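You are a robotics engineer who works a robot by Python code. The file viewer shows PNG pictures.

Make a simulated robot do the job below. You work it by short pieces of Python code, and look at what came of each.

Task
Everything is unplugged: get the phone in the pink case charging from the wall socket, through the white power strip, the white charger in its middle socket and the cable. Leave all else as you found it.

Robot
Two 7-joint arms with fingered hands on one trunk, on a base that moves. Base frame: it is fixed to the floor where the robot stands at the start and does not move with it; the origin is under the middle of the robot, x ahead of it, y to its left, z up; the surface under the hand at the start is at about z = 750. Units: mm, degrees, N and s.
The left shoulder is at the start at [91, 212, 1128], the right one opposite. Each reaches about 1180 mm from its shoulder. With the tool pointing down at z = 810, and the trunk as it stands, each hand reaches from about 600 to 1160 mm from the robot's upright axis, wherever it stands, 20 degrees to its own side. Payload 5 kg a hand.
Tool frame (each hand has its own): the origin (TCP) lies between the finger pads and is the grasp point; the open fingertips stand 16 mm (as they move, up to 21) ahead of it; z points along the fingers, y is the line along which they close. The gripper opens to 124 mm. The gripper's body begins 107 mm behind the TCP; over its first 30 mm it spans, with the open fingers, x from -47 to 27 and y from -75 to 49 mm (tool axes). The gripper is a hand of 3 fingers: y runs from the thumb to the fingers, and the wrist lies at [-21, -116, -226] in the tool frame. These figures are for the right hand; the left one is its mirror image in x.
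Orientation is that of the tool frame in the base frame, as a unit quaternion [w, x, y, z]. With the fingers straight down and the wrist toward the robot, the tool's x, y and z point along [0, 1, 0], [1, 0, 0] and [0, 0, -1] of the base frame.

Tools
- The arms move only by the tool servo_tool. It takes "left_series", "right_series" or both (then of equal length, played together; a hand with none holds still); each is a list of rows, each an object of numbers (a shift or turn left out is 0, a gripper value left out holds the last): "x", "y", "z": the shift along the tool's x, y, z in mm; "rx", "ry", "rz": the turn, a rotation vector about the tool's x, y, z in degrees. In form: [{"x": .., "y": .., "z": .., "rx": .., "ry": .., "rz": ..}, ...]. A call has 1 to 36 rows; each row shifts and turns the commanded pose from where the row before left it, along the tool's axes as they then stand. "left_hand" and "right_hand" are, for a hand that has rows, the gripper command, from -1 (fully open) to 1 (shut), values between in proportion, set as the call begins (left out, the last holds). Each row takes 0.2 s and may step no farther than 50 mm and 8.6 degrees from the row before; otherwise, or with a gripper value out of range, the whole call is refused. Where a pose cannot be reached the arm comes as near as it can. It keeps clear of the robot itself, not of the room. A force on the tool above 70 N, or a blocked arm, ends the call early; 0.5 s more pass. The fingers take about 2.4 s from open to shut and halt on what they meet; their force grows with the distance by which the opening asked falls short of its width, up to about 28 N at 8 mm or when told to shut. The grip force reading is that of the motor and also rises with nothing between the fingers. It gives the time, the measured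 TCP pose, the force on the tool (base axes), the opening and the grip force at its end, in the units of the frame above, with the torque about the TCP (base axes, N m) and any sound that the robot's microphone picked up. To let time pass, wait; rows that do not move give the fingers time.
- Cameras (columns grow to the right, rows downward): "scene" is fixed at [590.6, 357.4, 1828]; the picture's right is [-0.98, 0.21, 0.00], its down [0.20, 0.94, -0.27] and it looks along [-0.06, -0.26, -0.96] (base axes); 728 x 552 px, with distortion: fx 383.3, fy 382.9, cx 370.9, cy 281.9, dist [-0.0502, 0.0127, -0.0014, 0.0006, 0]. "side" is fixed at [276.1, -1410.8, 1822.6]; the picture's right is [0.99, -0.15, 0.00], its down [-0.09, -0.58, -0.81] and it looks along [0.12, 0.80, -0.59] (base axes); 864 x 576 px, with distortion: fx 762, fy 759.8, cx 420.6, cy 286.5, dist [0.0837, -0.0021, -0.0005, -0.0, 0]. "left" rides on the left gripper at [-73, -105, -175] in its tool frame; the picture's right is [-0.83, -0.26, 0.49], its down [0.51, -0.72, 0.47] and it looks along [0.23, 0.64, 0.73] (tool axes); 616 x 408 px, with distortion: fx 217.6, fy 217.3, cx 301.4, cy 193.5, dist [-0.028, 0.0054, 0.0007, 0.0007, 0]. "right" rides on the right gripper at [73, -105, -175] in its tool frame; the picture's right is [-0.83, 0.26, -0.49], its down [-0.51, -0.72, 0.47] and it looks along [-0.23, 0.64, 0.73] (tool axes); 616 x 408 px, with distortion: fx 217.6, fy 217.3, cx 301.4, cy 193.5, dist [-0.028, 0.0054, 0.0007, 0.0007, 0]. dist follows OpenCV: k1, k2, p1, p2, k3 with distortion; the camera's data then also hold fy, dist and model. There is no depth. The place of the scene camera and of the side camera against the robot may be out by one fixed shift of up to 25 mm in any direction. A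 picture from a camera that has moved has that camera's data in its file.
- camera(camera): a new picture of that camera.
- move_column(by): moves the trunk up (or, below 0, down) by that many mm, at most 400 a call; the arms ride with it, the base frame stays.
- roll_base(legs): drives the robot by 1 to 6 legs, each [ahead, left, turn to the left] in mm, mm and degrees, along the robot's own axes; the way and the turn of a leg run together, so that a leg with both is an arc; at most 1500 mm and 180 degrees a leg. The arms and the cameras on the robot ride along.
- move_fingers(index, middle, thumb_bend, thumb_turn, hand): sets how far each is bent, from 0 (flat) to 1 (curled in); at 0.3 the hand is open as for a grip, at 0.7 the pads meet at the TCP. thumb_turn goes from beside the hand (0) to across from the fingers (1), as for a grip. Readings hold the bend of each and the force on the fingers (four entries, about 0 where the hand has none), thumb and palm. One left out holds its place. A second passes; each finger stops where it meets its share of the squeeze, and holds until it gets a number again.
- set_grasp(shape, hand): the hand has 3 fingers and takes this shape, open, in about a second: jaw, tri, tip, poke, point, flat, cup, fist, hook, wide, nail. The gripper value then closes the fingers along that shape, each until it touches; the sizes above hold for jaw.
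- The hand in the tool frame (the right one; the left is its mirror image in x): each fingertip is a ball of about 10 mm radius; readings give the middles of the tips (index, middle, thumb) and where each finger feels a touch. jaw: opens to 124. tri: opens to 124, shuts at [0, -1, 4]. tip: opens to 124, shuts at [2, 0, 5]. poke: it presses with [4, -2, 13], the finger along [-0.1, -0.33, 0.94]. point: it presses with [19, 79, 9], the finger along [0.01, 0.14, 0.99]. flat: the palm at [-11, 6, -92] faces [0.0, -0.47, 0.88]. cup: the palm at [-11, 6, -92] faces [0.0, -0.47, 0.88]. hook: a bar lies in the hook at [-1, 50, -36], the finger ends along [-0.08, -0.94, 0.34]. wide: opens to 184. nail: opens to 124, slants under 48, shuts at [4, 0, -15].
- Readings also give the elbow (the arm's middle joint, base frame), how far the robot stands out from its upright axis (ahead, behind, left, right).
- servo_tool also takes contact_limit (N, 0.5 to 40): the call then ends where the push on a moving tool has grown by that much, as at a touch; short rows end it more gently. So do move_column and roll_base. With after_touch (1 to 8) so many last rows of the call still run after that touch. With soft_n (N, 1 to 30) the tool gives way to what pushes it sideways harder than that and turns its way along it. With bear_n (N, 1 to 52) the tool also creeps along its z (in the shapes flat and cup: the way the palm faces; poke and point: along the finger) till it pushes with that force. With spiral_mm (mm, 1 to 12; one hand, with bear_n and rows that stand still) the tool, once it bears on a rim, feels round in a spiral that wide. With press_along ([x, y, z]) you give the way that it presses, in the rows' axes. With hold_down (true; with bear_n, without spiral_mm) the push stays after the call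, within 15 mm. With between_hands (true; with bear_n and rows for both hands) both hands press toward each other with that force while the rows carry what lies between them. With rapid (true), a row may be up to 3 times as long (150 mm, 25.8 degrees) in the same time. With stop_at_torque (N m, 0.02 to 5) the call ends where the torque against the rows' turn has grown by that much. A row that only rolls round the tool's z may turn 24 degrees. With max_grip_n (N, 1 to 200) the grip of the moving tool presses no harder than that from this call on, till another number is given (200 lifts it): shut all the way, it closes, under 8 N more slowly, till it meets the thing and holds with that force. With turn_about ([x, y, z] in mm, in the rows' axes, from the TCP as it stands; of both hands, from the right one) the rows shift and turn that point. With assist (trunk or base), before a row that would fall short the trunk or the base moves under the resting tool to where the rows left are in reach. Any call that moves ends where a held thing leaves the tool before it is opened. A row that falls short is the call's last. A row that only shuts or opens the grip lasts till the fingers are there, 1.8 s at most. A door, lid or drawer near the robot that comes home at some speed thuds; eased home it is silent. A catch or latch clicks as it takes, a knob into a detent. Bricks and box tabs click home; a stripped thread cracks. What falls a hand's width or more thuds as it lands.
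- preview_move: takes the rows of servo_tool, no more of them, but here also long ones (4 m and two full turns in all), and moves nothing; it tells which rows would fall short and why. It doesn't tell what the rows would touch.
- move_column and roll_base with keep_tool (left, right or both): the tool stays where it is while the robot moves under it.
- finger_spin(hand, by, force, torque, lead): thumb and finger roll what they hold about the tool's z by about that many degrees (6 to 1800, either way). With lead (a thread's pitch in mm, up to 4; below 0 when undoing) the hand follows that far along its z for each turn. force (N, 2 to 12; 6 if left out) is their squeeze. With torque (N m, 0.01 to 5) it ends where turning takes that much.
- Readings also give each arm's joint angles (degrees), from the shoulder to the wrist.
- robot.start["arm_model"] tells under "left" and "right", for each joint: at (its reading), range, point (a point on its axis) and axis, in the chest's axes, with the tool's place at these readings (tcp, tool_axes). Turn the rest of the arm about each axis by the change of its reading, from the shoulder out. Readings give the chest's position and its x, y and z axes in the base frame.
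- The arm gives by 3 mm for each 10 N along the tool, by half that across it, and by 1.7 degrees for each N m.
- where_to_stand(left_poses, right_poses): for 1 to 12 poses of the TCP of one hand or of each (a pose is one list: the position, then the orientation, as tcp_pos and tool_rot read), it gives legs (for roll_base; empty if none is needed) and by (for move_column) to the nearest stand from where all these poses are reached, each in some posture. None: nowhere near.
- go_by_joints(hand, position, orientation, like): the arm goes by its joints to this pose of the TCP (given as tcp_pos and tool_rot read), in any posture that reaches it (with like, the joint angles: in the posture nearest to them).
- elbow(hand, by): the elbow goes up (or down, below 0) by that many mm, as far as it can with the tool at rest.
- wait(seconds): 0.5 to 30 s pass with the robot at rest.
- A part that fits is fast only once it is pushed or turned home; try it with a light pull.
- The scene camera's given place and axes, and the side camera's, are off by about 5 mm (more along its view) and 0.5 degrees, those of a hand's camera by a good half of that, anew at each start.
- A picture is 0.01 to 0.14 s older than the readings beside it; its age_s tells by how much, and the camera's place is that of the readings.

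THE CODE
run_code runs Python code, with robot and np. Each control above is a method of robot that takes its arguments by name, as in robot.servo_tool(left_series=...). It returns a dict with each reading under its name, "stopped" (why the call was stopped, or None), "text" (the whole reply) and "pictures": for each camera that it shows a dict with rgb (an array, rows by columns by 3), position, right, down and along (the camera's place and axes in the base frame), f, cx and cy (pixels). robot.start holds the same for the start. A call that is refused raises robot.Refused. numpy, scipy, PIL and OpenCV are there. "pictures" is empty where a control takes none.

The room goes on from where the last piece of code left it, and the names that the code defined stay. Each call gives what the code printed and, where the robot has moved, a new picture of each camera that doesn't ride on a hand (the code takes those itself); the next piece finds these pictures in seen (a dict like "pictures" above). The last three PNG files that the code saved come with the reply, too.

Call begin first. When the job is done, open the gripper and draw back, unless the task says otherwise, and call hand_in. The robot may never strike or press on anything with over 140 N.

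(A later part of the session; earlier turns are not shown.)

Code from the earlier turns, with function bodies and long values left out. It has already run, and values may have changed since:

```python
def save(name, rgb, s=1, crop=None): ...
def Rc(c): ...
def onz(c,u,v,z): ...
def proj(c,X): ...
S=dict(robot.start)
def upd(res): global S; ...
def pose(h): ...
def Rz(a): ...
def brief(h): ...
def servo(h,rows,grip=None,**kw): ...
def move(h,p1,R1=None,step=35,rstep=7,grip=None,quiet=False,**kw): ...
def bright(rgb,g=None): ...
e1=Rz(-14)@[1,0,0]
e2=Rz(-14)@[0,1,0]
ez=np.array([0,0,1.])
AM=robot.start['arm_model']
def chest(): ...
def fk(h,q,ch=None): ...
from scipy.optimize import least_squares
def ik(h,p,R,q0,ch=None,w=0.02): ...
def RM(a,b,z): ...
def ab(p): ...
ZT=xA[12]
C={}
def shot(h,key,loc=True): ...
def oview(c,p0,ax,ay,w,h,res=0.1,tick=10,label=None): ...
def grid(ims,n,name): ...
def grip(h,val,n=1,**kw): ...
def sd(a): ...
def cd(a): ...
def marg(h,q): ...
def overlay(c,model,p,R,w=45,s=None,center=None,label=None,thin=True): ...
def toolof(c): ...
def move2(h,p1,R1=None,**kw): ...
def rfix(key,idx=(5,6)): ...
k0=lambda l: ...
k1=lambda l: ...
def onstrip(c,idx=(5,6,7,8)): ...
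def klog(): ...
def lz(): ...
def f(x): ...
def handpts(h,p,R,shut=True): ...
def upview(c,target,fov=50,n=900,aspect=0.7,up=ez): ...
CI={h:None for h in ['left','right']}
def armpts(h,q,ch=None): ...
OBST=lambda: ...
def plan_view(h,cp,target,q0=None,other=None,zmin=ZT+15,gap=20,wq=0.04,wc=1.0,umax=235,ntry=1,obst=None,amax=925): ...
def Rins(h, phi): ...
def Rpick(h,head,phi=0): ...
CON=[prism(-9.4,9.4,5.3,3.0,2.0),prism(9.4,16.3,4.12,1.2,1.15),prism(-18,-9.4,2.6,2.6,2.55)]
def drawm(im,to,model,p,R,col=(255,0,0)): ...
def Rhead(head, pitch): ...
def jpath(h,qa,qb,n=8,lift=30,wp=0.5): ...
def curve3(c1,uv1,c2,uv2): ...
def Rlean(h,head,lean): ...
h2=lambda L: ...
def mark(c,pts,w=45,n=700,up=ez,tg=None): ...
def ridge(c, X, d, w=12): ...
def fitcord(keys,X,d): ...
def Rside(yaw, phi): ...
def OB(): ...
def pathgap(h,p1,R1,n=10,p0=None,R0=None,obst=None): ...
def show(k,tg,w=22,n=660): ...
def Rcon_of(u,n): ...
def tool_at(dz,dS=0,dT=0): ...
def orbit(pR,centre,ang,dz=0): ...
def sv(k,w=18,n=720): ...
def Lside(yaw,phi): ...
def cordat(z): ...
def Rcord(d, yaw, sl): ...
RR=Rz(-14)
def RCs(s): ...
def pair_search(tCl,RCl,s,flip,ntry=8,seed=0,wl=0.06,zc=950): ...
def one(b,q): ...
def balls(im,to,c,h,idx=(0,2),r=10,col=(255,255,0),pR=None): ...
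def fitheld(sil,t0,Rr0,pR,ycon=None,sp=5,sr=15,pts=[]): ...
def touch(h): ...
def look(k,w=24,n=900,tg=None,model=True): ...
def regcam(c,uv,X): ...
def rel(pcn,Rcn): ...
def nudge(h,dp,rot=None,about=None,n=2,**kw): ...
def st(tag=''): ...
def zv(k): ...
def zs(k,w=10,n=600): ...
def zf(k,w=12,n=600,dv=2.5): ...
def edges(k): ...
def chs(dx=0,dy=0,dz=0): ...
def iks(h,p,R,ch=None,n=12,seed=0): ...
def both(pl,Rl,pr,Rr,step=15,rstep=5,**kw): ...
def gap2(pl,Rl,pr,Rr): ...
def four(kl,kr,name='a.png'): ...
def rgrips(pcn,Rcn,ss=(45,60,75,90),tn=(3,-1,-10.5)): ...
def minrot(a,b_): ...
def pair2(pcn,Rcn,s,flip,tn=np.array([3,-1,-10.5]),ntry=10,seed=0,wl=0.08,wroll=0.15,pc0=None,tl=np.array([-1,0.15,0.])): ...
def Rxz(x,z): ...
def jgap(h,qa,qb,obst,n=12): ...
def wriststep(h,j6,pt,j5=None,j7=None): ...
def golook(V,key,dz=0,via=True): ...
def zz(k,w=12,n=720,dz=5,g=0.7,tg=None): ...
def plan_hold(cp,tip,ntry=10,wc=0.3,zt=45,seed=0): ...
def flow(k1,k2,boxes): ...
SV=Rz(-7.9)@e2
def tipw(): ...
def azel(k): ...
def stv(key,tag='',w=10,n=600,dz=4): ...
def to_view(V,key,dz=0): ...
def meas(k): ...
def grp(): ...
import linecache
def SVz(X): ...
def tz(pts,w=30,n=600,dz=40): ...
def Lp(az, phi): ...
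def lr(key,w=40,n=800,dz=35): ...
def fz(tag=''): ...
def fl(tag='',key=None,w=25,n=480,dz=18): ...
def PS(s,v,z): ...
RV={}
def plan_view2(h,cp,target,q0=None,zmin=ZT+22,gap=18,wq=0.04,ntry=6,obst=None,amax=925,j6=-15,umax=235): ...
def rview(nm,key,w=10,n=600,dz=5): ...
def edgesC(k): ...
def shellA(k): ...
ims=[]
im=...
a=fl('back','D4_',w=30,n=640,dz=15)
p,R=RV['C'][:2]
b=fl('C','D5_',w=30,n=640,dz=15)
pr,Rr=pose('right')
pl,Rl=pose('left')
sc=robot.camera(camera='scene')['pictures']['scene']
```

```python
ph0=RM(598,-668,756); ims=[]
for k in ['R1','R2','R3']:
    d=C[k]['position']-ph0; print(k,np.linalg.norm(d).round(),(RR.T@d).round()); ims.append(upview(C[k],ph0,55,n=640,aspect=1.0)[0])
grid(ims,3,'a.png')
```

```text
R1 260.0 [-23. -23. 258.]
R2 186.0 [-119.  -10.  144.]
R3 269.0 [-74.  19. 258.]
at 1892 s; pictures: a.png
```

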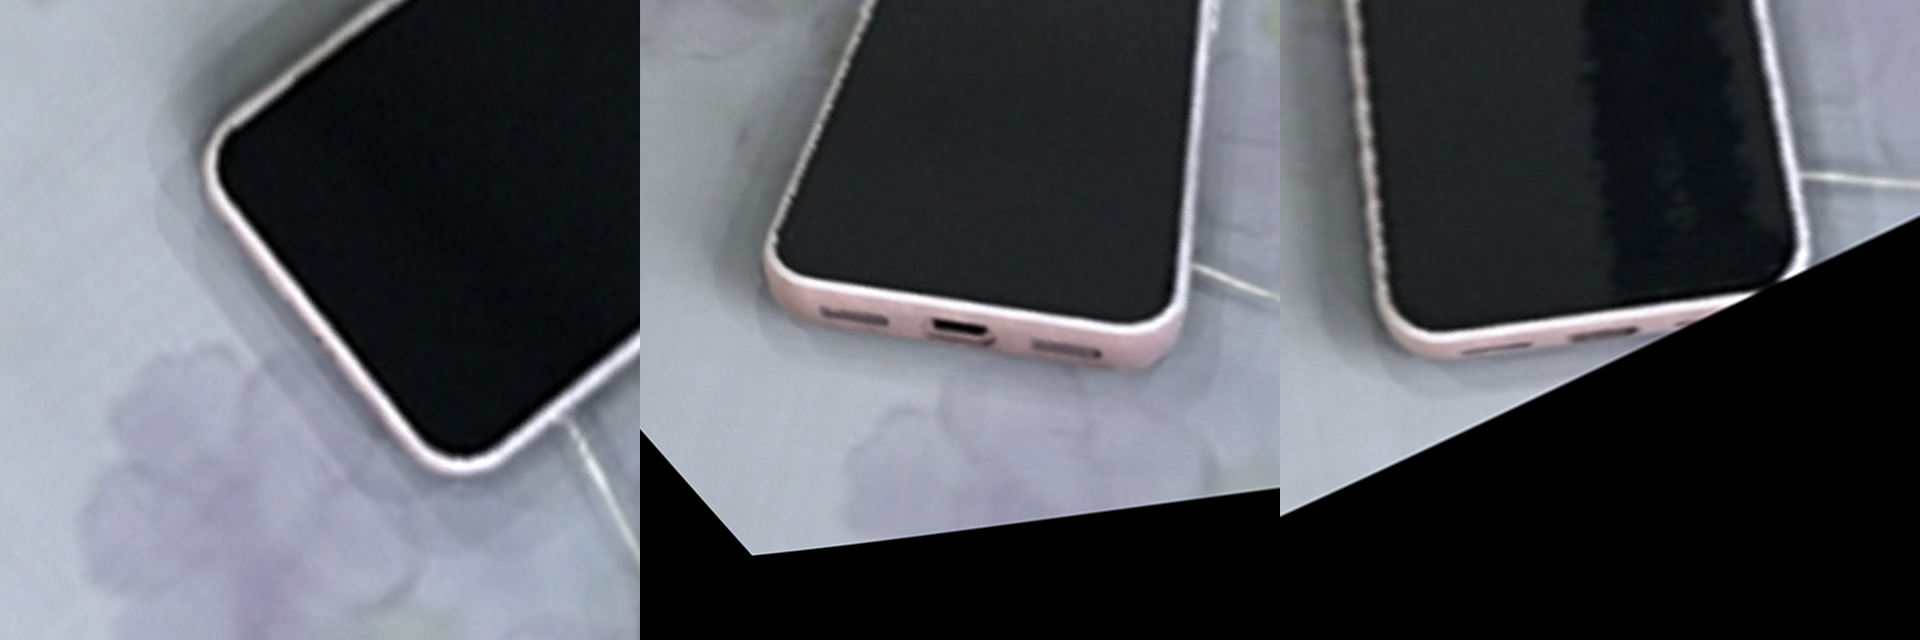

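```python
ch0=chest(); b0=np.array(S['robot x, y, heading'])
def chat(a,b,psi,dz=0):
    Rb=Rz(psi-b0[2]); o=RM(a,b,0); return (o+Rb@(ch0[0]-np.array([b0[0],b0[1],0]))+dz*ez, Rb@ch0[1])
PU=Rz(-4)@e1; PW=Rz(-4)@e2
Rg=Rpick('right',-4); pg=ph0-24*PU-Rg@np.array([4,-1,-8.])
Rk=Rpick('right',-50); pk=RM(712,-252,752)-Rk@np.array([4,-1,-8.])
def best(h,p,R,ch,q0,n=6):
    lo,hi=np.array(AM[h]['range']).T; rng=np.random.default_rng(1); o=[]
    for i in range(n):
        qs=np.array(q0)+(rng.normal(size=7)*[10,10,20,10,50,30,60] if i else 0)
        q,e=ik(h,p,R,qs,ch)
        if e<2: o.append((marg(h,q),q,fk(h,q,ch)[2][3]))
    o.sort(key=lambda a:-a[0]); return o
print(np.array(AM['right']['range']).T)
for a,b,psi in [(35,-143,0),(0,-450,-14),(-80,-450,-14),(-80,-600,-14),(-150,-600,-14),(-80,-750,-14),(-80,-750,10)]:
    ch=chat(a,b,psi); print((a,b,psi))
    for nm,p,R in (('ins',pg,Rg),('pick',pk,Rk)):
        o=best('right',p,R,ch,[40,30,-40,80,0,-40,0]); print('   ',nm,[(round(m),q.round(),ab(el).round()) for m,q,el in o[:2]])
```

```text
[[ -66.  -23. -147.    2. -164. -115. -172.]
 [ 170.  147.  147.  144.  164.  115.  172.]]
(35, -143, 0)
    ins [(58, array([  7.,  89., -33.,  86., -36.,  49.,  67.]), array([ 274., -796., 1283.])), (58, array([ 25.,  89., -51.,  86., -35.,  49.,  66.]), array([ 276., -795., 1285.]))]
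    pick [(38, array([ 29.,  44., -25., 106.,  42., -56.,   4.]), array([ 301., -630.,  974.])), (38, array([ 31.,  48., -31., 106.,  42., -53.,   8.]), array([ 316., -646.,  996.]))]
(0, -450, -14)
    ins [(45, array([ 45.,  49., -44.,  99., -96.,  64., 120.]), array([  215., -1010.,  1029.])), (45, array([ 42.,  48., -41.,  99.,  82., -66., -60.]), array([  209., -1002.,  1016.]))]
    pick [(29, array([ 56.,   6., -55.,  79.,  24., -61.,  13.]), array([ 352., -680.,  944.])), (27, array([ 54.,   4., -52.,  79.,  23., -62.,  11.]), array([ 343., -672.,  937.]))]
(-80, -450, -14)
    ins [(50, array([ 55.,  45., -50.,  86., -92.,  65., 115.]), array([ 199., -979., 1037.])), (43, array([ 49.,  40., -39.,  87.,  82., -72., -65.]), array([ 184., -955., 1002.]))]
    pick [(25, array([ 63.,   2., -54.,  64.,  31., -55.,   7.]), array([ 316., -647.,  985.])), (23, array([ 62.,   0., -51.,  64.,  29., -56.,   5.]), array([ 308., -638.,  977.]))]
(-80, -600, -14)
    ins [(46, array([ 53.,  31., -47.,  88.,  73., -69., -53.]), array([  228., -1036.,   979.])), (44, array([  56.,   33.,  -52.,   88., -104.,   65.,  128.]), array([  237., -1048.,   995.]))]
    pick [(6, array([ 67., -17., -50.,  40.,  22., -49.,   6.]), array([ 319., -643., 1034.])), (5, array([ 67., -18., -49.,  40.,  22., -49.,   6.]), array([ 317., -642., 1034.]))]
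(-150, -600, -14)
    ins [(50, array([ 64.,  29., -57.,  75., -98.,  64., 122.]), array([  220., -1019.,  1025.])), (44, array([ 58.,  25., -45.,  75.,  74., -71., -60.]), array([ 200., -989.,  986.]))]
    pick []
(-80, -750, -14)
    ins [(41, array([ 57.,  18., -53.,  84.,  64., -67., -44.]), array([  269., -1086.,   962.])), (37, array([ 52.,  14., -44.,  84.,  59., -73., -47.]), array([  245., -1056.,   935.]))]
    pick []
(-80, -750, 10)
    ins [(45, array([ 44.,  45., -41.,  99.,  68., -57., -33.]), array([  339., -1146.,  1003.])), (45, array([ 38.,  39., -30.,  99.,  64., -64., -37.]), array([  307., -1122.,   961.]))]
    pick [(16, array([ 72.,  -7., -44.,  37.,  18., -48.,  20.]), array([ 375., -691., 1049.])), (16, array([ 72.,  -7., -43.,  37.,  18., -48.,  20.]), array([ 374., -690., 1048.]))]
at 1892 s; pictures: none, as the robot has not moved
```

```python
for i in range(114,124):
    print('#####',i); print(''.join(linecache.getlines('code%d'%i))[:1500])
for uv in [(675,188),(527,22),(555,20),(700,100),(600,30)]:
    print(uv,ab(onz(C['E0s'],*uv,0)).round())
```

```text
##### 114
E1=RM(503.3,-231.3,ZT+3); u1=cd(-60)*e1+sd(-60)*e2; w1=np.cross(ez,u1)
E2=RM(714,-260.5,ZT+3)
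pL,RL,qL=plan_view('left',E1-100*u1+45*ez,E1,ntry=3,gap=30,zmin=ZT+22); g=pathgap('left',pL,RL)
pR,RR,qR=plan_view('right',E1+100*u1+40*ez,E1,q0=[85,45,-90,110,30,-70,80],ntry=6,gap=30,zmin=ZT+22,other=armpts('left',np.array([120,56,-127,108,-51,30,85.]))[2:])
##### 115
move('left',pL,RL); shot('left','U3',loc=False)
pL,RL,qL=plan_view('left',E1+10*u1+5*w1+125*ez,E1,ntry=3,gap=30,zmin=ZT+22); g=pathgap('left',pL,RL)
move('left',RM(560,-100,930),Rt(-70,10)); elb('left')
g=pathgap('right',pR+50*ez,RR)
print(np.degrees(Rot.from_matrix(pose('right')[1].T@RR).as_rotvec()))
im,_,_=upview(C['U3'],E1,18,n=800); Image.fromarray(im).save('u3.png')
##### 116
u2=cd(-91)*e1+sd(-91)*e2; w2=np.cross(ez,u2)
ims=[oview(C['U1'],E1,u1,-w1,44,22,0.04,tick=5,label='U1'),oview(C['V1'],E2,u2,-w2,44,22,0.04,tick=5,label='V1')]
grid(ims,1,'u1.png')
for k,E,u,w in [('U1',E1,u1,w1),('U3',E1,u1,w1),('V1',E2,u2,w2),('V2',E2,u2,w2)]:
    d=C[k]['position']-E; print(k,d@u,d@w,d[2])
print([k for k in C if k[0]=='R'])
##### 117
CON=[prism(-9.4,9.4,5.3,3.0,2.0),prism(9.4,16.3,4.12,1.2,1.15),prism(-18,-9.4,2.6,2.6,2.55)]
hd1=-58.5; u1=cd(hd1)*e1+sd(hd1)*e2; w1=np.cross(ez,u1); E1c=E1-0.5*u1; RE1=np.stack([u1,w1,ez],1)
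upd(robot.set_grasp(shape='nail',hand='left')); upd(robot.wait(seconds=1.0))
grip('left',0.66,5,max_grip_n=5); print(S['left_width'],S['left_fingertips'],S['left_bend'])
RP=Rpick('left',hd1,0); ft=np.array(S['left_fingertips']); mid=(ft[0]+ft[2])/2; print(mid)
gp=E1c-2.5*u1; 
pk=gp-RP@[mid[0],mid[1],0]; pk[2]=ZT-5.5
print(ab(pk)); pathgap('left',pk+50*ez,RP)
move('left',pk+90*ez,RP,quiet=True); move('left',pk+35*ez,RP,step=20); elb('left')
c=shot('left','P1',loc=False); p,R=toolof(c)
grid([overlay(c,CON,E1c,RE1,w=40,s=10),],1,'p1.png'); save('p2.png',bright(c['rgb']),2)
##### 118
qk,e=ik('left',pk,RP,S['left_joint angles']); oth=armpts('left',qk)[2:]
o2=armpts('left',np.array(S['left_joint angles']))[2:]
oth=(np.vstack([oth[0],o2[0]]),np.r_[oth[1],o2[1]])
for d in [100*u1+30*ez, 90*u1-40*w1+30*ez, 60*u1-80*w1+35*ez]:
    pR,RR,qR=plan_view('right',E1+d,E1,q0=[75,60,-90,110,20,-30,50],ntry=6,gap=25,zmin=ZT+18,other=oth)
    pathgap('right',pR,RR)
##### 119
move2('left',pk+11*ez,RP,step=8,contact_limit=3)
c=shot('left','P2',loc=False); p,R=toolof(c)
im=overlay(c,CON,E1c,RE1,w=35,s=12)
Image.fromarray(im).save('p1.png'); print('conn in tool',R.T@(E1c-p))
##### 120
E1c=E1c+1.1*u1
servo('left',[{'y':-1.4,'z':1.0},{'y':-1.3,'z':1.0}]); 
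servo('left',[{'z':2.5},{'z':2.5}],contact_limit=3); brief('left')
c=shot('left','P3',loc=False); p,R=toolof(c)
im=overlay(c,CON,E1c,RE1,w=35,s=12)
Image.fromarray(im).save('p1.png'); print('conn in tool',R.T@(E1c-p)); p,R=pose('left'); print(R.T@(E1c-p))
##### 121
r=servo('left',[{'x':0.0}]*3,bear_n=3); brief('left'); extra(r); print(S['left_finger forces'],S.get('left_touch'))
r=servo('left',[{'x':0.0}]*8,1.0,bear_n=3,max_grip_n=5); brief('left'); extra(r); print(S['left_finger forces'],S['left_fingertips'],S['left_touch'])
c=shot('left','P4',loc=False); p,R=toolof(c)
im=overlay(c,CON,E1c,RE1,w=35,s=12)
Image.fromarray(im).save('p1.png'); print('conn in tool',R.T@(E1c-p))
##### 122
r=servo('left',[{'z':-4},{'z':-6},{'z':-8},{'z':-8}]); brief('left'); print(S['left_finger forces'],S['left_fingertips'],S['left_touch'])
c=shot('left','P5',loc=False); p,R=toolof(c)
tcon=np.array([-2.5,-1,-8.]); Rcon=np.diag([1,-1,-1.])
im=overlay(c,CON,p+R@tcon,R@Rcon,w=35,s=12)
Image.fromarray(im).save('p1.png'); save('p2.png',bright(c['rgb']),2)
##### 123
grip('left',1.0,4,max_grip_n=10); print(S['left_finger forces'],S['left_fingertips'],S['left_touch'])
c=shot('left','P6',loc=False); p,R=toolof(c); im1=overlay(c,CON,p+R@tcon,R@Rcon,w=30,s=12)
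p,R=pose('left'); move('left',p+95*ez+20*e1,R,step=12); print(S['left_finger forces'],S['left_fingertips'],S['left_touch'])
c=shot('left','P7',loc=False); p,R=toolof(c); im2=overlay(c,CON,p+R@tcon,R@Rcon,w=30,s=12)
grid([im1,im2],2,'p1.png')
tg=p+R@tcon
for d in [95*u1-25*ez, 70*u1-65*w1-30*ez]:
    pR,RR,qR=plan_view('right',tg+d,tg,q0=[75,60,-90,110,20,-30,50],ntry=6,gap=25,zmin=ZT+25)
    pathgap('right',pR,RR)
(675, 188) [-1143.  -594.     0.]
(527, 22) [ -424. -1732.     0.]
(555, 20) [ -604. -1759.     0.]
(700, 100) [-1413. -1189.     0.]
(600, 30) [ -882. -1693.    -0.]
at 1892 s; pictures: none, as the robot has not moved
```

```python
OBST=lambda: (np.array([RM(755,120,805),RM(815,90,770),RM(700,150,770),RM(655,180,770)]),np.array([35,32,32,32.]))
E2=RM(712,-255,ZT+3); u2=cd(-50)*e1+sd(-50)*e2; w2=np.cross(ez,u2)
V1=plan_view2('right',E2+110*ez-15*u2,E2,zmin=ZT+25); V2=plan_view2('right',E2+45*ez-80*w2-20*u2,E2,zmin=ZT+25); V3=plan_view2('right',E2+50*ez-90*u2,E2,zmin=ZT+25)
for V in (V1,V2,V3): pathgap('right',V[0],V[1])
```

```text
right cost 72 camerr [-4.  8.  4.] tcp [ 791. -417.  800.] q [  64.   44.  -68.   90.   11. -103.   18.] gap 302 zmin 774 el [ 470. -573. 1067.] uv [63. 27.]
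right cost 1 camerr [-0.  0.  0.] tcp [ 837. -370.  796.] q [ 47.  57. -66. 101. -43. -62.  76.] gap 365 zmin 774 el [ 369. -675. 1068.] uv [ 75. 100.]
right cost 1 camerr [-0. -0.  0.] tcp [ 817. -324.  796.] q [ 51.  46. -68. 100. -34. -86.  66.] gap 262 zmin 774 el [ 406. -598. 1019.] uv [196. 315.]
path gap 203 zmin 774 amax 861 rot 97
path gap 203 zmin 774 amax 859 rot 44
path gap 203 zmin 774 amax 848 rot 53
at 1892 s; pictures: none, as the robot has not moved
```

```python
def rlook(V,key,h='right',loc=False):
    move(h,V[0]+25*ez,V[1],step=30,rstep=6,quiet=True); move(h,V[0],V[1],step=15,quiet=True); upd(robot.wait(seconds=0.5)); print(key,np.round(S[h+'_joint angles']),S[h+'_mean force']); return shot(h,key,loc=loc)
rlook(V2,'F1'); rlook(V3,'F2')
ims=[upview(C[k],E2,28,n=800,aspect=0.8)[0] for k in ('F1','F2')]; grid(ims,2,'a.png')
ims=[oview(C[k],RM(712,-255,ZT+5.6),u2,-w2,50,36,0.0625,tick=5,label=k) for k in ('F1','F2')]; grid(ims,2,'b.png')
```

```text
F1 [ 47.  57. -66. 102. -42. -63.  76.] [0.18, -0.06, -0.11]
F2 [ 49.  44. -64. 100. -35. -85.  64.] [0.01, -0.11, -0.63]
at 1899 s; pictures: scene, side, a.png, b.png
```

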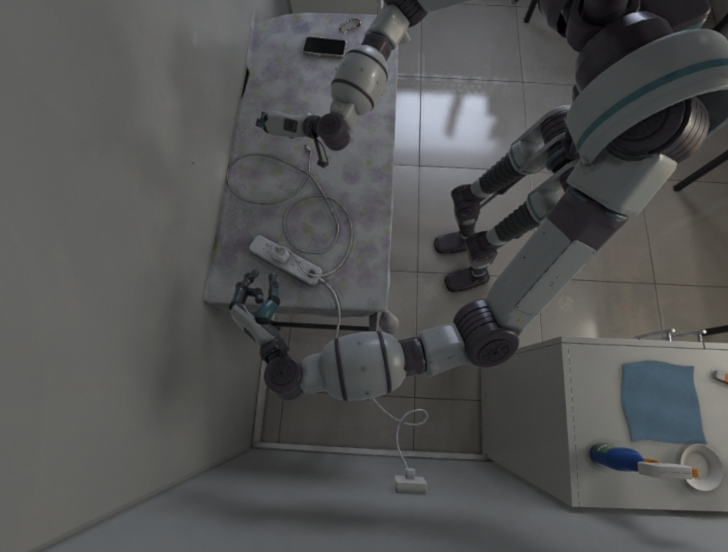

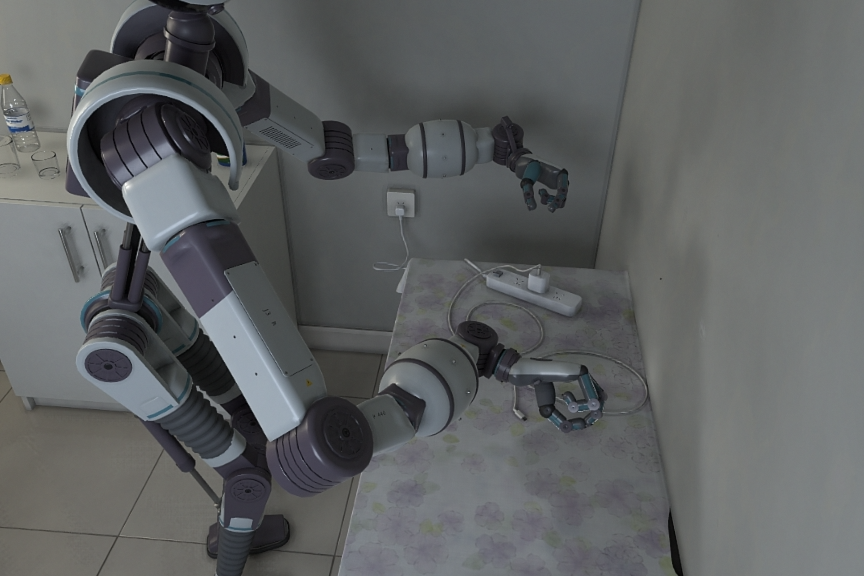

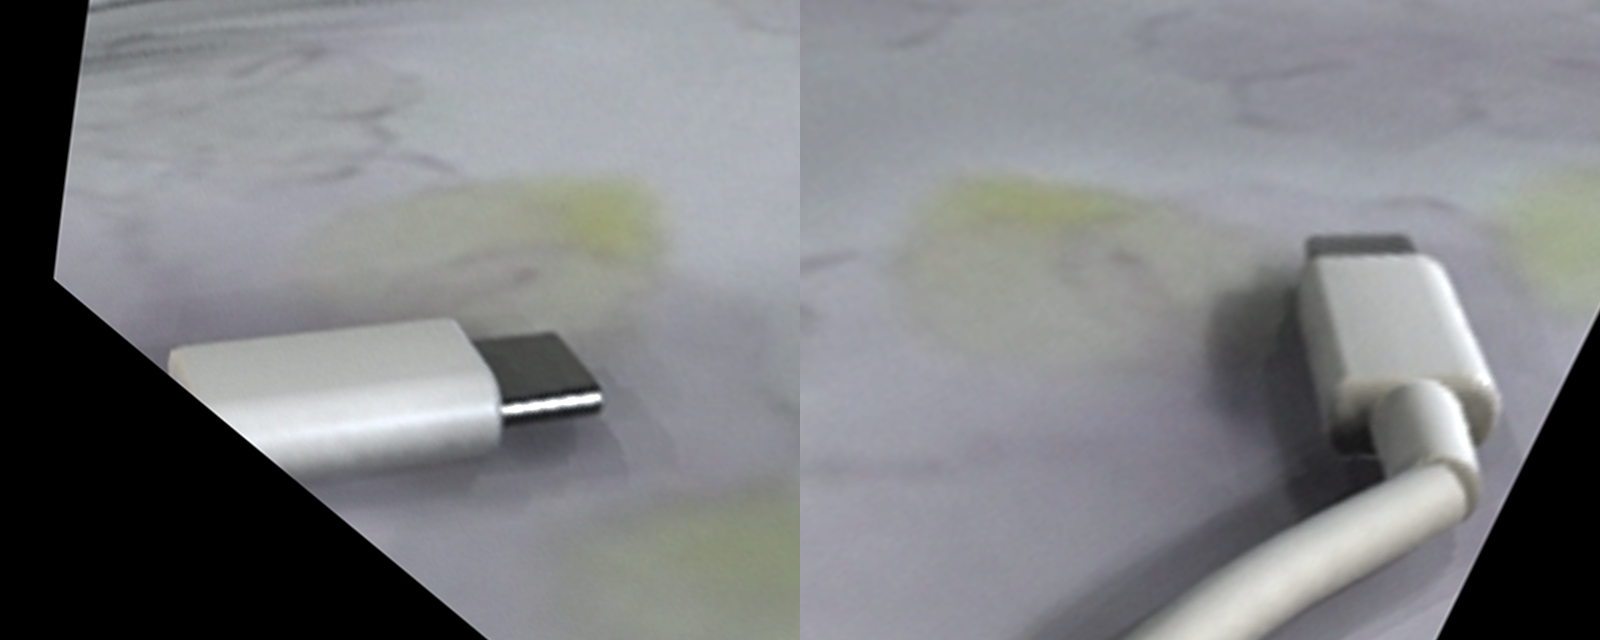

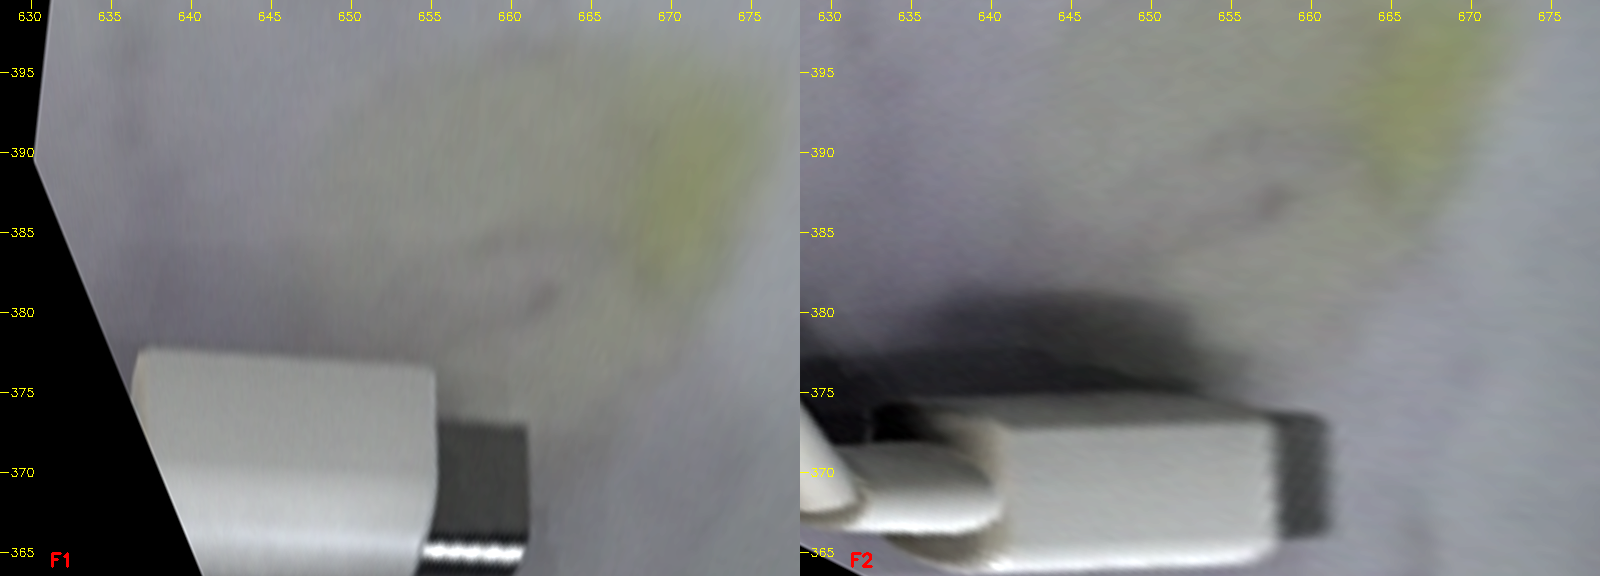

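```python
hd2=-50.5; E2c=646.2*u2+369.2*w2+(ZT+2.8)*ez; u2=cd(hd2)*e1+sd(hd2)*e2; w2=np.cross(ez,u2); RE2=np.stack([u2,w2,ez],1); print(ab(E2c))
pr,Rr=pose('right'); move('right',pr+60*ez,Rr,grip=0.66,quiet=True)
grip('right',0.66,3,max_grip_n=5); ft=np.array(S['right_fingertips']); mid=(ft[0]+ft[2])/2; print(S['right_width'],ft,mid)
RP=Rpick('right',hd2,0); pk=E2c-6.5*u2-RP@[mid[0],mid[1],0]; pk[2]=ZT-5.5
pathgap('right',pk+80*ez,RP)
move('right',pk+80*ez,RP); move('right',pk+22*ez,RP,step=15)
upd(robot.wait(seconds=0.5)); c=shot('right','F3',loc=False)
save('a.png',overlay(c,CON,E2c,RE2,w=40,s=10))
```

```text
[ 698.19 -257.7   752.17]
19.7 [[  4.7  21.4 -15.2]
 [-12.4  -3.9 -57.6]
 [  3.  -21.1 -16.1]] [  3.85   0.15 -15.65]
path gap 264 zmin 802 amax 850 rot 66
right t 1902.5 p [ 614.6 -417.5  826.2] y [ 0.9   0.44 -0.  ] z [ 0.   -0.01 -1.  ] F [0.3, -0.1, -0.2] w 19.7 g 0.0 J [56.6, 65.2, -61.4, 115.5, 44.8, -46.8, 29.6] el [201.3, -783.0, 1140.8] stop None
   err [ 0.77 -0.87  2.33] 0.66
right t 1904.0 p [ 612.3 -416.4  764.2] y [0.9  0.43 0.  ] z [-0.    0.01 -1.  ] F [0.5, 0.2, 0.1] w 19.7 g 0.1 J [52.5, 62.3, -62.3, 110.5, 41.1, -42.2, 29.7] el [201.0, -770.3, 1114.2] stop None
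   err [-1.53  0.23 -1.67] 0.33
at 1904 s; pictures: scene, side, a.png
```

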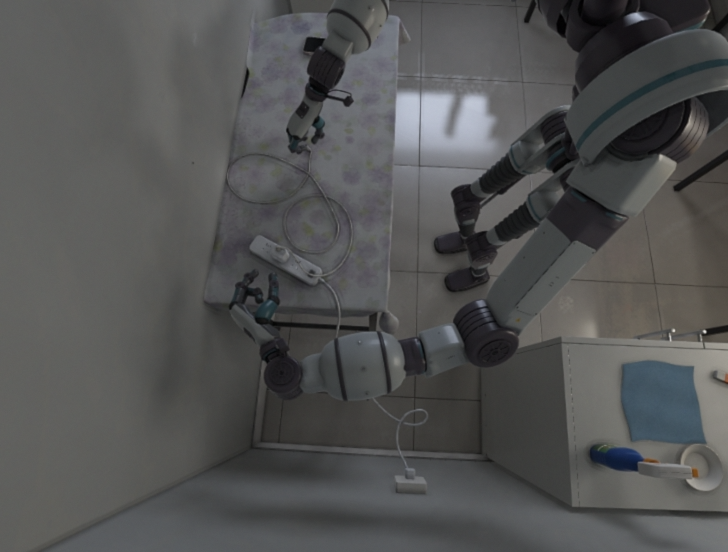

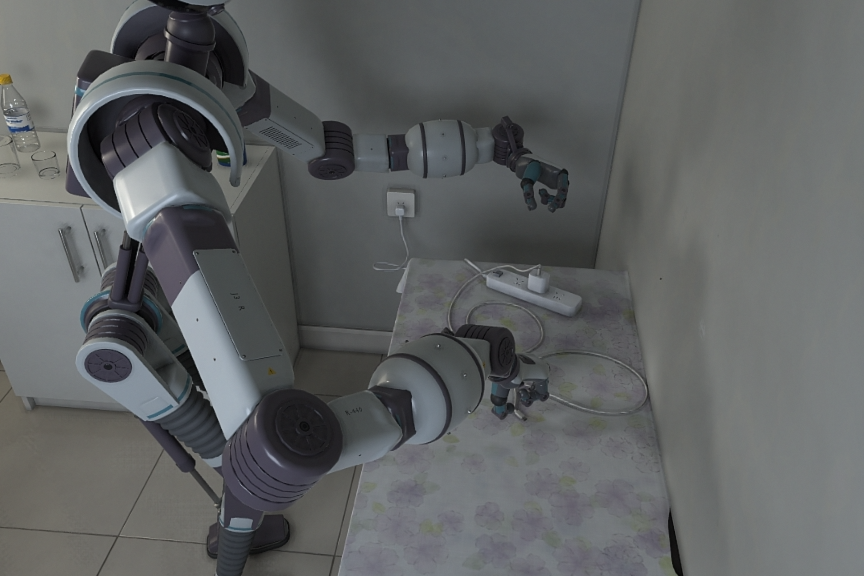

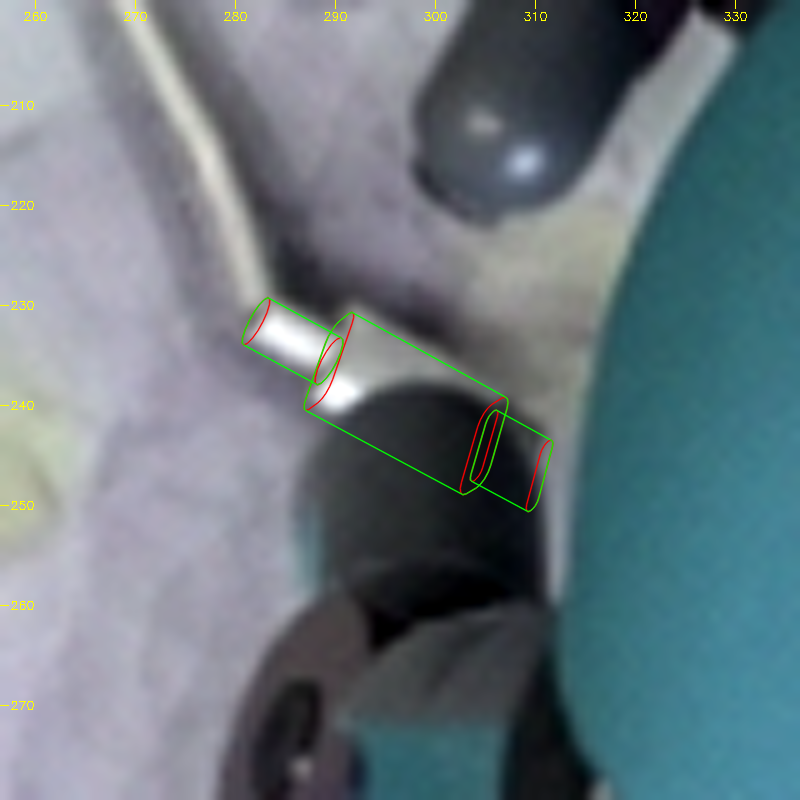

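```python
move2('right',pk+7*ez,RP,step=6,contact_limit=3)
c=shot('right','F4',loc=False); p,R=toolof(c); print('conn in tool',R.T@(E2c-p)); i1=overlay(c,CON,E2c,RE2,w=30,s=10)
e=R.T@(E2c-p)-np.array([mid[0]-6.5,mid[1],0]); print(e)
servo('right',[{'x':float(e[0]/2),'y':float(e[1]/2),'z':2.0}]*2,contact_limit=3)
r=servo('right',[{'x':0.0}]*3,bear_n=3); brief('right'); print(touch('right'))
c=shot('right','F5',loc=False); p,R=toolof(c); print('conn in tool',R.T@(E2c-p)); i2=overlay(c,CON,E2c,RE2,w=30,s=10)
grid([i1,i2],2,'a.png')
```

```text
right t 1905.6 p [ 614.7 -417.1  751.3] y [0.91 0.42 0.  ] z [-0.    0.01 -1.  ] F [-0.3, -0.1, 0.3] w 19.7 g 0.0 J [52.7, 61.7, -63.4, 109.2, 39.9, -41.2, 30.8] el [201.2, -767.1, 1110.3] stop None
   err [ 0.87 -0.47  0.43]
conn in tool [-2.02  0.43 -1.36]
[ 0.63  0.28 -1.36]
right t 1907.5 p [ 614.3 -416.3  744.4] y [0.91 0.42 0.  ] z [-0.    0.01 -1.  ] F [1.3, 0.9, 4.8] w 20.9 g 0.0 J [52.2, 61.3, -63.4, 108.6, 39.4, -40.6, 30.9] el [200.6, -764.9, 1104.4] stop None
[]
conn in tool [-2.78  0.37 -6.05]
at 1907 s; pictures: scene, side, a.png
```

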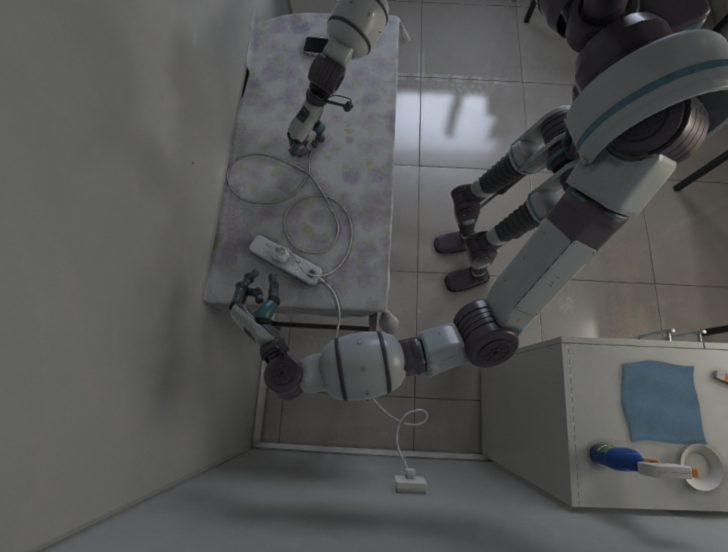

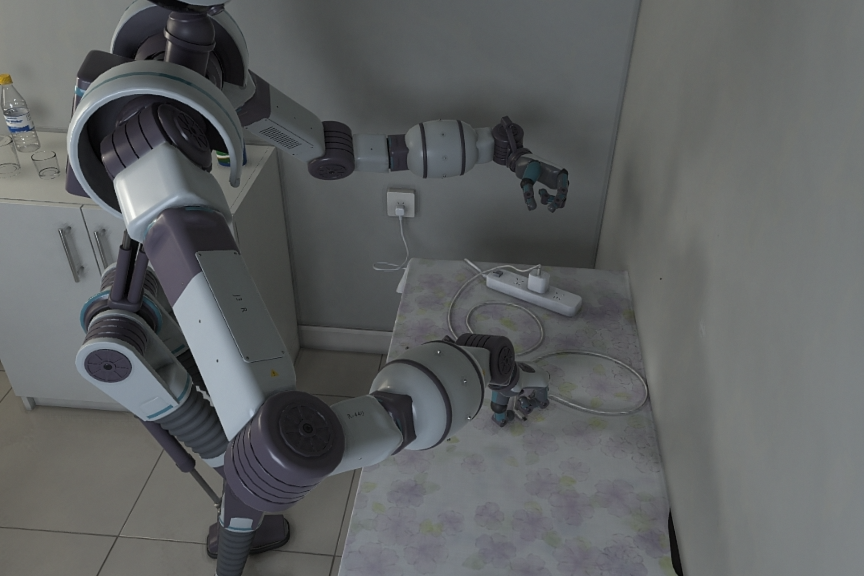

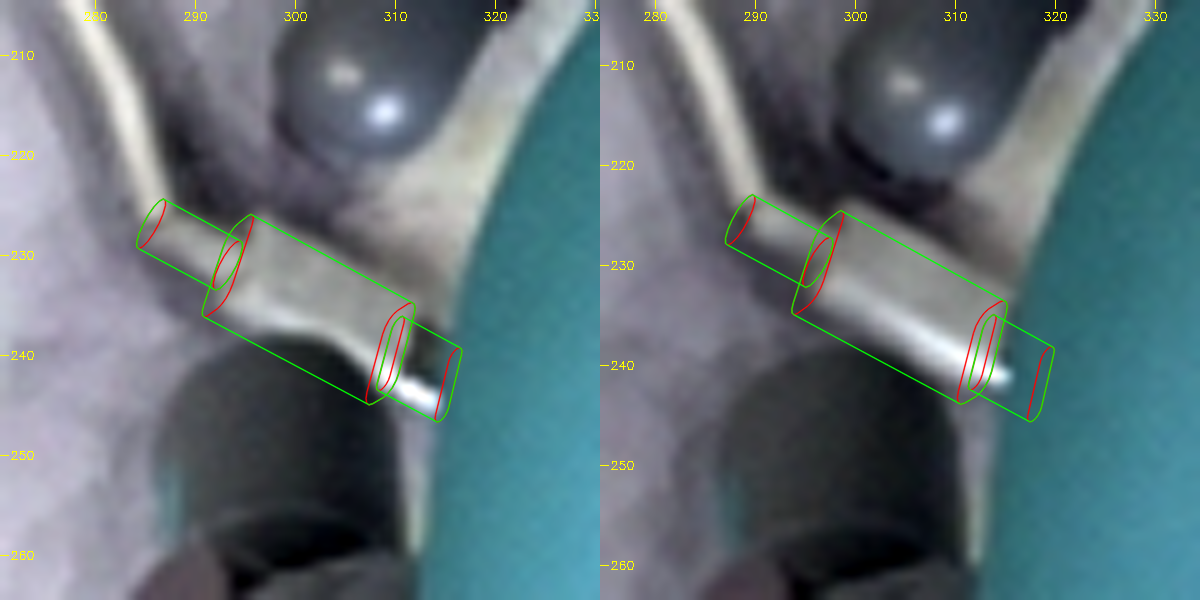

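```python
r=servo('right',[{'x':0.0}]*8,1.0,bear_n=3,max_grip_n=5); brief('right'); print(S['right_finger forces'],S['right_fingertips'],touch('right'))
c=shot('right','F6',loc=False); i1=overlay(c,CON,E2c,RE2,w=30,s=10)
servo('right',[{'z':-4},{'z':-6}]); upd(robot.wait(seconds=0.5)); brief('right'); print(S['right_finger forces'],S['right_fingertips'],touch('right'))
c=shot('right','F7',loc=False); p,R=toolof(c); Rc2=np.diag([-1,1,-1.]); i2=overlay(c,CON,p+R@np.array([-2.8,0,-8.]),R@Rc2,w=30,s=10)
grid([i1,i2],2,'a.png')
```

```text
right t 1909.4 p [ 614.6 -415.9  746.8] y [ 0.91  0.42 -0.  ] z [-0.    0.01 -1.  ] F [1.2, 1.0, 3.4] w 3.2 g 5.4 J [52.3, 61.3, -63.4, 108.7, 39.5, -40.8, 30.8] el [200.6, -764.9, 1104.4] stop None
[4.3, 0.0, 0.1, 0.0, 5.1, 0.0] [[6.1, 11.2, -14.1], [-11.1, -5.0, -66.3], [2.5, -14.8, -16.4]] ['right_touch: [[1.3, 4.7, -6.6], -, [2.8, -5.7, -8.2]]']
right t 1910.9 p [ 613.2 -416.   754.2] y [0.91 0.42 0.  ] z [-0.    0.01 -1.  ] F [0.6, 0.5, -0.3] w 2.3 g 5.0 J [52.7, 61.7, -63.1, 109.6, 40.0, -41.6, 30.8] el [199.7, -767.6, 1113.9] stop None
[4.2, 0.1, 0.1, 0.0, 5.2, 0.0] [[6.1, 11.2, -14.1], [-11.4, -4.5, -68.8], [2.5, -14.8, -16.4]] ['right_touch: [[0.6, 3.4, -7.0], -, [1.5, -6.1, -6.5]]']
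at 1911 s; pictures: scene, side, a.png
```

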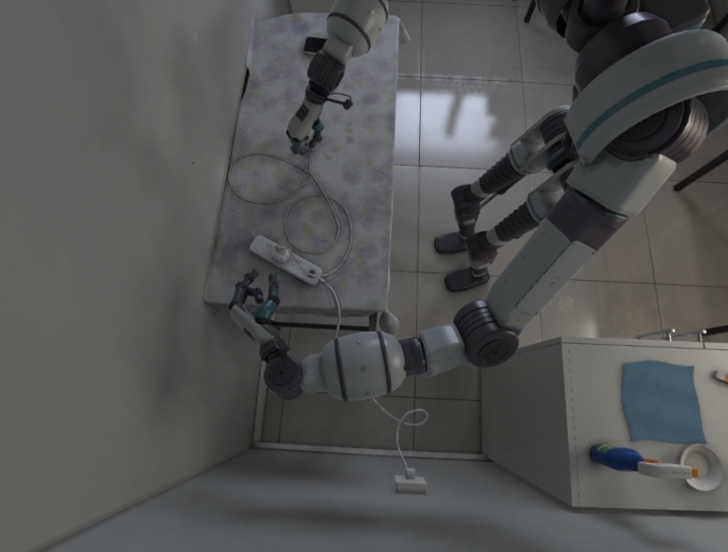

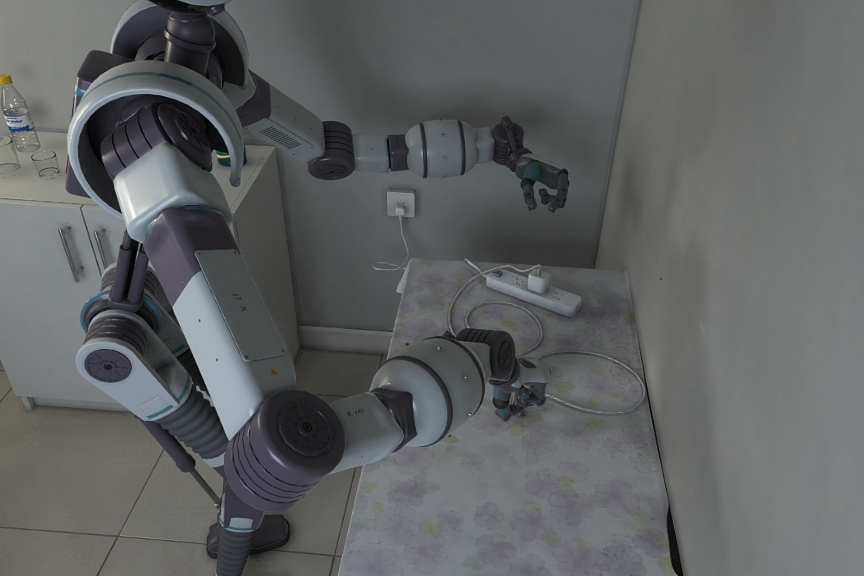

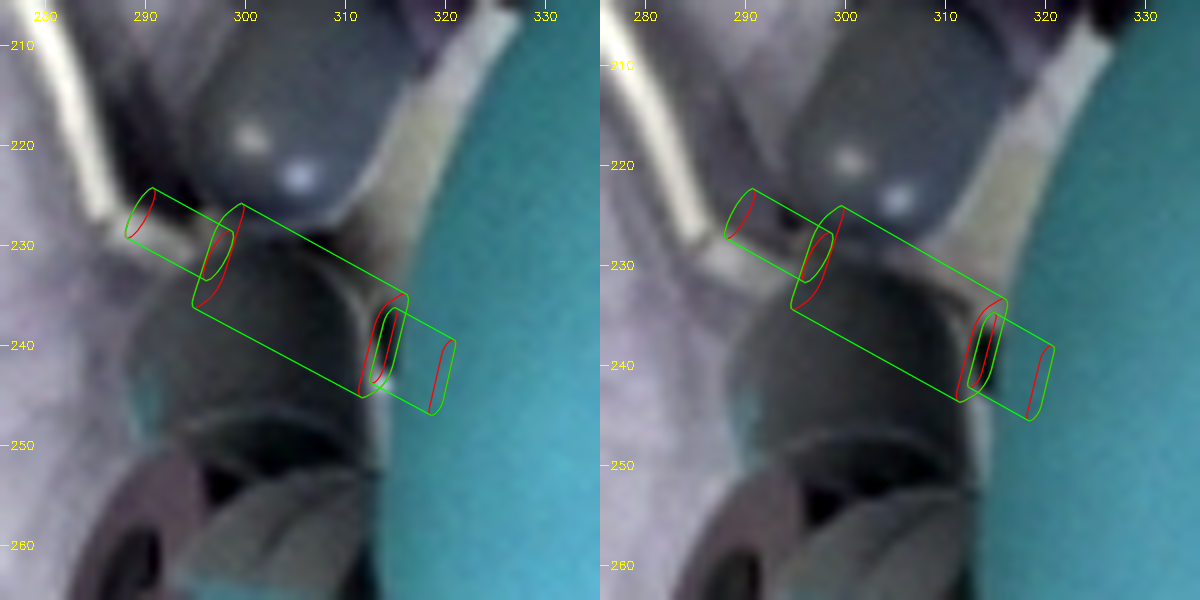

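```python
def PP(u,w,z): return ph0+u*PU+w*PW+z*ez
def plan3(h,ch,qo,cp,target,q0,tip=None,wc=1.0,zmin=ZT+20,gap=15,wq=0.03,ntry=8,amax=925,j6=-15,umax=235,zt=None,obst=None,tpt=np.array([-2,-2,4.5]),ztip=None,quiet=False):
    o='left' if h=='right' else 'right'; _,_,P2,r2=armpts(o,np.array(qo,float),ch)
    if obst is not None: P2=np.vstack([P2,obst[0]]); r2=np.r_[r2,obst[1]]
    lo,hi=np.array(AM[h]['range']).T; q0=np.array(q0,float); ci=CI[h]; Rci=Rc(ci); sx=1 if h=='right' else -1
    def f(q):
        p,R,P,r=armpts(h,q,ch); cpos=p+R@ci['position']; y=Rci.T@(R.T@(target-cpos)); y=y/np.linalg.norm(y)
        au=np.degrees(np.arctan2(sx*y[0],y[2])); av=np.degrees(np.arcsin(y[1])); D=np.linalg.norm(P[:,None]-P2[None],axis=2)-r[:,None]-r2[None]
        zl=np.full(len(P),zmin+12.0); zl[10:12]=ZT+3
        if tip is not None: zl[:4]=ZT-15; zl[4:10]=ZT+14
        ex=np.zeros(4) if tip is None else np.r_[3*(p+R@tpt-tip),3*max(0,np.degrees(np.arccos(-R[2,2]))-(zt or 90))]
        return np.r_[wc*(cpos-cp),3*max(0,au-np.degrees(np.arctan((umax-301)/217))),3*max(0,-44-au),3*max(0,abs(av)-26),3*np.maximum(0,gap-D.min(1)),3*np.maximum(0,zl-(P[:,2]-r)),3*np.maximum(0,P@e1+r-amax),2*np.maximum(0,12-np.minimum(q-lo,hi-q)),wq*(q-q0),2*max(0,q[5]-j6),ex]
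    out=[]; rng=np.random.default_rng(0)
    for i in range(ntry):
        qs=np.clip(q0+(rng.normal(size=7)*[10,10,20,10,45,25,50] if i else 0),lo+1,hi-1); s=least_squares(f,qs,bounds=(lo,hi),max_nfev=60); out.append((s.cost,s.x,s.fun))
    out.sort(key=lambda a:a[0]); cost,q,fun=out[0]; p,R,P,r=armpts(h,q,ch); D=np.linalg.norm(P[:,None]-P2[None],axis=2)-r[:,None]-r2[None]; M=np.stack([PU,PW,ez])
    if not quiet: print('   cost %.0f'%cost,'cam',(M@(p+R@ci['position']-ph0)).round(0),'tcp',(M@(p-ph0)).round(0),'z',(M@R[:,2]).round(2),'y',(M@R[:,1]).round(2),'q',q.round(0),'gap %.0f'%D.min(),'uv',proj(ci,R.T@(target-p)).round(0))
    return p,R,q
qL0=[45,20,-25,80,40,-35,-20]
for a,b,psi in [(-80,-600,0),(-80,-750,0),(-80,-650,-14)]:
    ch=chat(a,b,psi); o=[x for x in best('right',pg,Rg,ch,[50,35,-45,90,65,-60,-40]) if x[1][5]<0]; qo=o[0][1]; print((a,b,psi),round(o[0][0]),qo.round())
    for cp in [(-8,95,18),(-55,80,18),(70,15,70)]:
        plan3('left',ch,qo,PP(*cp),ph0,qL0,ntry=5)
    plan3('left',ch,qo,PP(-55,85,20),ph0,qL0,tip=PP(125,15,14),wc=0.5,zt=50,ntry=5)
```

```text
(-80, -600, 0) 47 [ 50.  51. -51.  97.  82. -54. -47.]
   cost 9 cam [-8. 95. 18.] tcp [174. -14.  54.] z [ 0.78 -0.43 -0.45] y [-0.   -0.72  0.69] q [  50.   -7.  -29.   53.  111.  -43. -137.] gap 27 uv [500.  52.]
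   cost 7 cam [-55.  80.  18.] tcp [157.  61.  52.] z [ 0.89 -0.   -0.46] y [ 0.33 -0.7   0.64] q [  35.  -11.  -20.   73.   85.  -21. -127.] gap 15 uv [467.  62.]
   cost 332 cam [67. 24. 87.] tcp [-142.   66.   58.] z [-0.87 -0.41 -0.25] y [-0.26  0.84 -0.47] q [  98.  -13. -136.   45.  138. -109.   95.] gap 13 uv [518. 161.]
   cost 104 cam [-74.  99.  34.] tcp [125.  17.  19.] z [ 0.64 -0.43 -0.63] y [ 0.34 -0.57  0.74] q [  40.   -7.  -21.   66.   89.  -39. -102.] gap 15 uv [420. 192.]
(-80, -750, 0) 51 [ 55.  37. -54.  93.  69. -58. -35.]
   cost 9 cam [-8. 95. 18.] tcp [175. -12.  54.] z [ 0.78 -0.43 -0.45] y [ 0.01 -0.72  0.7 ] q [  51.    2.  -24.   55.  114.  -51. -135.] gap 27 uv [505.  51.]
   cost 7 cam [-55.  80.  18.] tcp [157.  61.  52.] z [ 0.89 -0.   -0.46] y [ 0.33 -0.7   0.64] q [  38.    2.  -18.   75.   96.  -26. -127.] gap 15 uv [467.  62.]
   cost 721 cam [83. 40. 68.] tcp [  78. -174.   45.] z [ 0.18 -0.74 -0.65] y [-0.78 -0.51  0.36] q [  79.  -12.  -67.   17.  125.  -92. -157.] gap 12 uv [560.  14.]
   cost 104 cam [-74.  99.  34.] tcp [125.  17.  19.] z [ 0.64 -0.43 -0.63] y [ 0.34 -0.57  0.74] q [  41.   -1.  -11.   66.   91.  -51. -103.] gap 15 uv [420. 192.]
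(-80, -650, -14) 54 [ 61.  31. -60.  88.  76. -61. -47.]
   cost 8 cam [-8. 95. 18.] tcp [164. -30.  51.] z [ 0.77 -0.44 -0.46] y [-0.08 -0.78  0.62] q [  43.    5.  -16.   68.  102.  -46. -131.] gap 15 uv [458.  65.]
   cost 6 cam [-55.  80.  18.] tcp [157.  61.  52.] z [ 0.89  0.   -0.46] y [ 0.33 -0.7   0.63] q [  31.    5.  -14.   83.   87.  -16. -118.] gap 15 uv [467.  62.]
   cost 121 cam [71. 19. 79.] tcp [-134.   82.   63.] z [-0.93 -0.33 -0.15] y [-0.21  0.83 -0.52] q [ 101.    8. -137.   58.  136. -107.   87.] gap 14 uv [517. 148.]
   cost 104 cam [-74.  99.  34.] tcp [125.  17.  19.] z [ 0.64 -0.43 -0.63] y [ 0.34 -0.57  0.74] q [ 36.  11. -20.  77. 101. -32. -99.] gap 15 uv [420. 191.]
at 1911 s; pictures: none, as the robot has not moved
```

```python
grip('right',1.0,3,max_grip_n=9); print(S['right_finger forces'],S['right_fingertips'],touch('right'))
servo('right',[{'z':-5},{'z':-6},{'z':-6}])
def roll(da,db,**kw):
    d=Rz(-S['robot x, y, heading'][2])@RM(da,db,0); r=upd(robot.roll_base(legs=[[float(d[0]),float(d[1]),0]],**kw)); upd(robot.wait(seconds=0.5))
    print('base',S['robot x, y, heading'],r['stopped'],'R',ab(pose('right')[0]).round(),S['right_mean force'],touch('right'))
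roll(-45,-140,contact_limit=4)
if '-, [' in str(touch('right')): roll(-70,-150,contact_limit=4)
c=shot('right','F8',loc=False); p,R=toolof(c); save('a.png',overlay(c,CON,p+R@np.array([-2.8,0,-8.]),R@Rc2,w=30,s=10))
```

```text
[7.8, 0.0, 0.1, 0.0, 9.3, 0.0] [[5.8, 10.2, -12.5], [-12.5, -3.1, -70.4], [2.5, -14.8, -16.4]] ['right_touch: [[2.1, 2.8, -5.9], -, [2.2, -6.0, -7.5]]']
base [-76.5, -274.4, 0.1] None R [ 651. -394.  771.] [0.08, -0.31, -0.03] ['right_touch: [[2.0, 1.9, -6.1], -, [2.2, -5.6, -7.1]]']
base [-177.3, -398.9, -0.3] None R [ 581. -545.  772.] [0.1, 0.19, -0.27] ['right_touch: [[0.2, 2.4, -5.7], -, [1.5, -6.1, -7.5]]']
at 1921 s; pictures: scene, side, a.png
```

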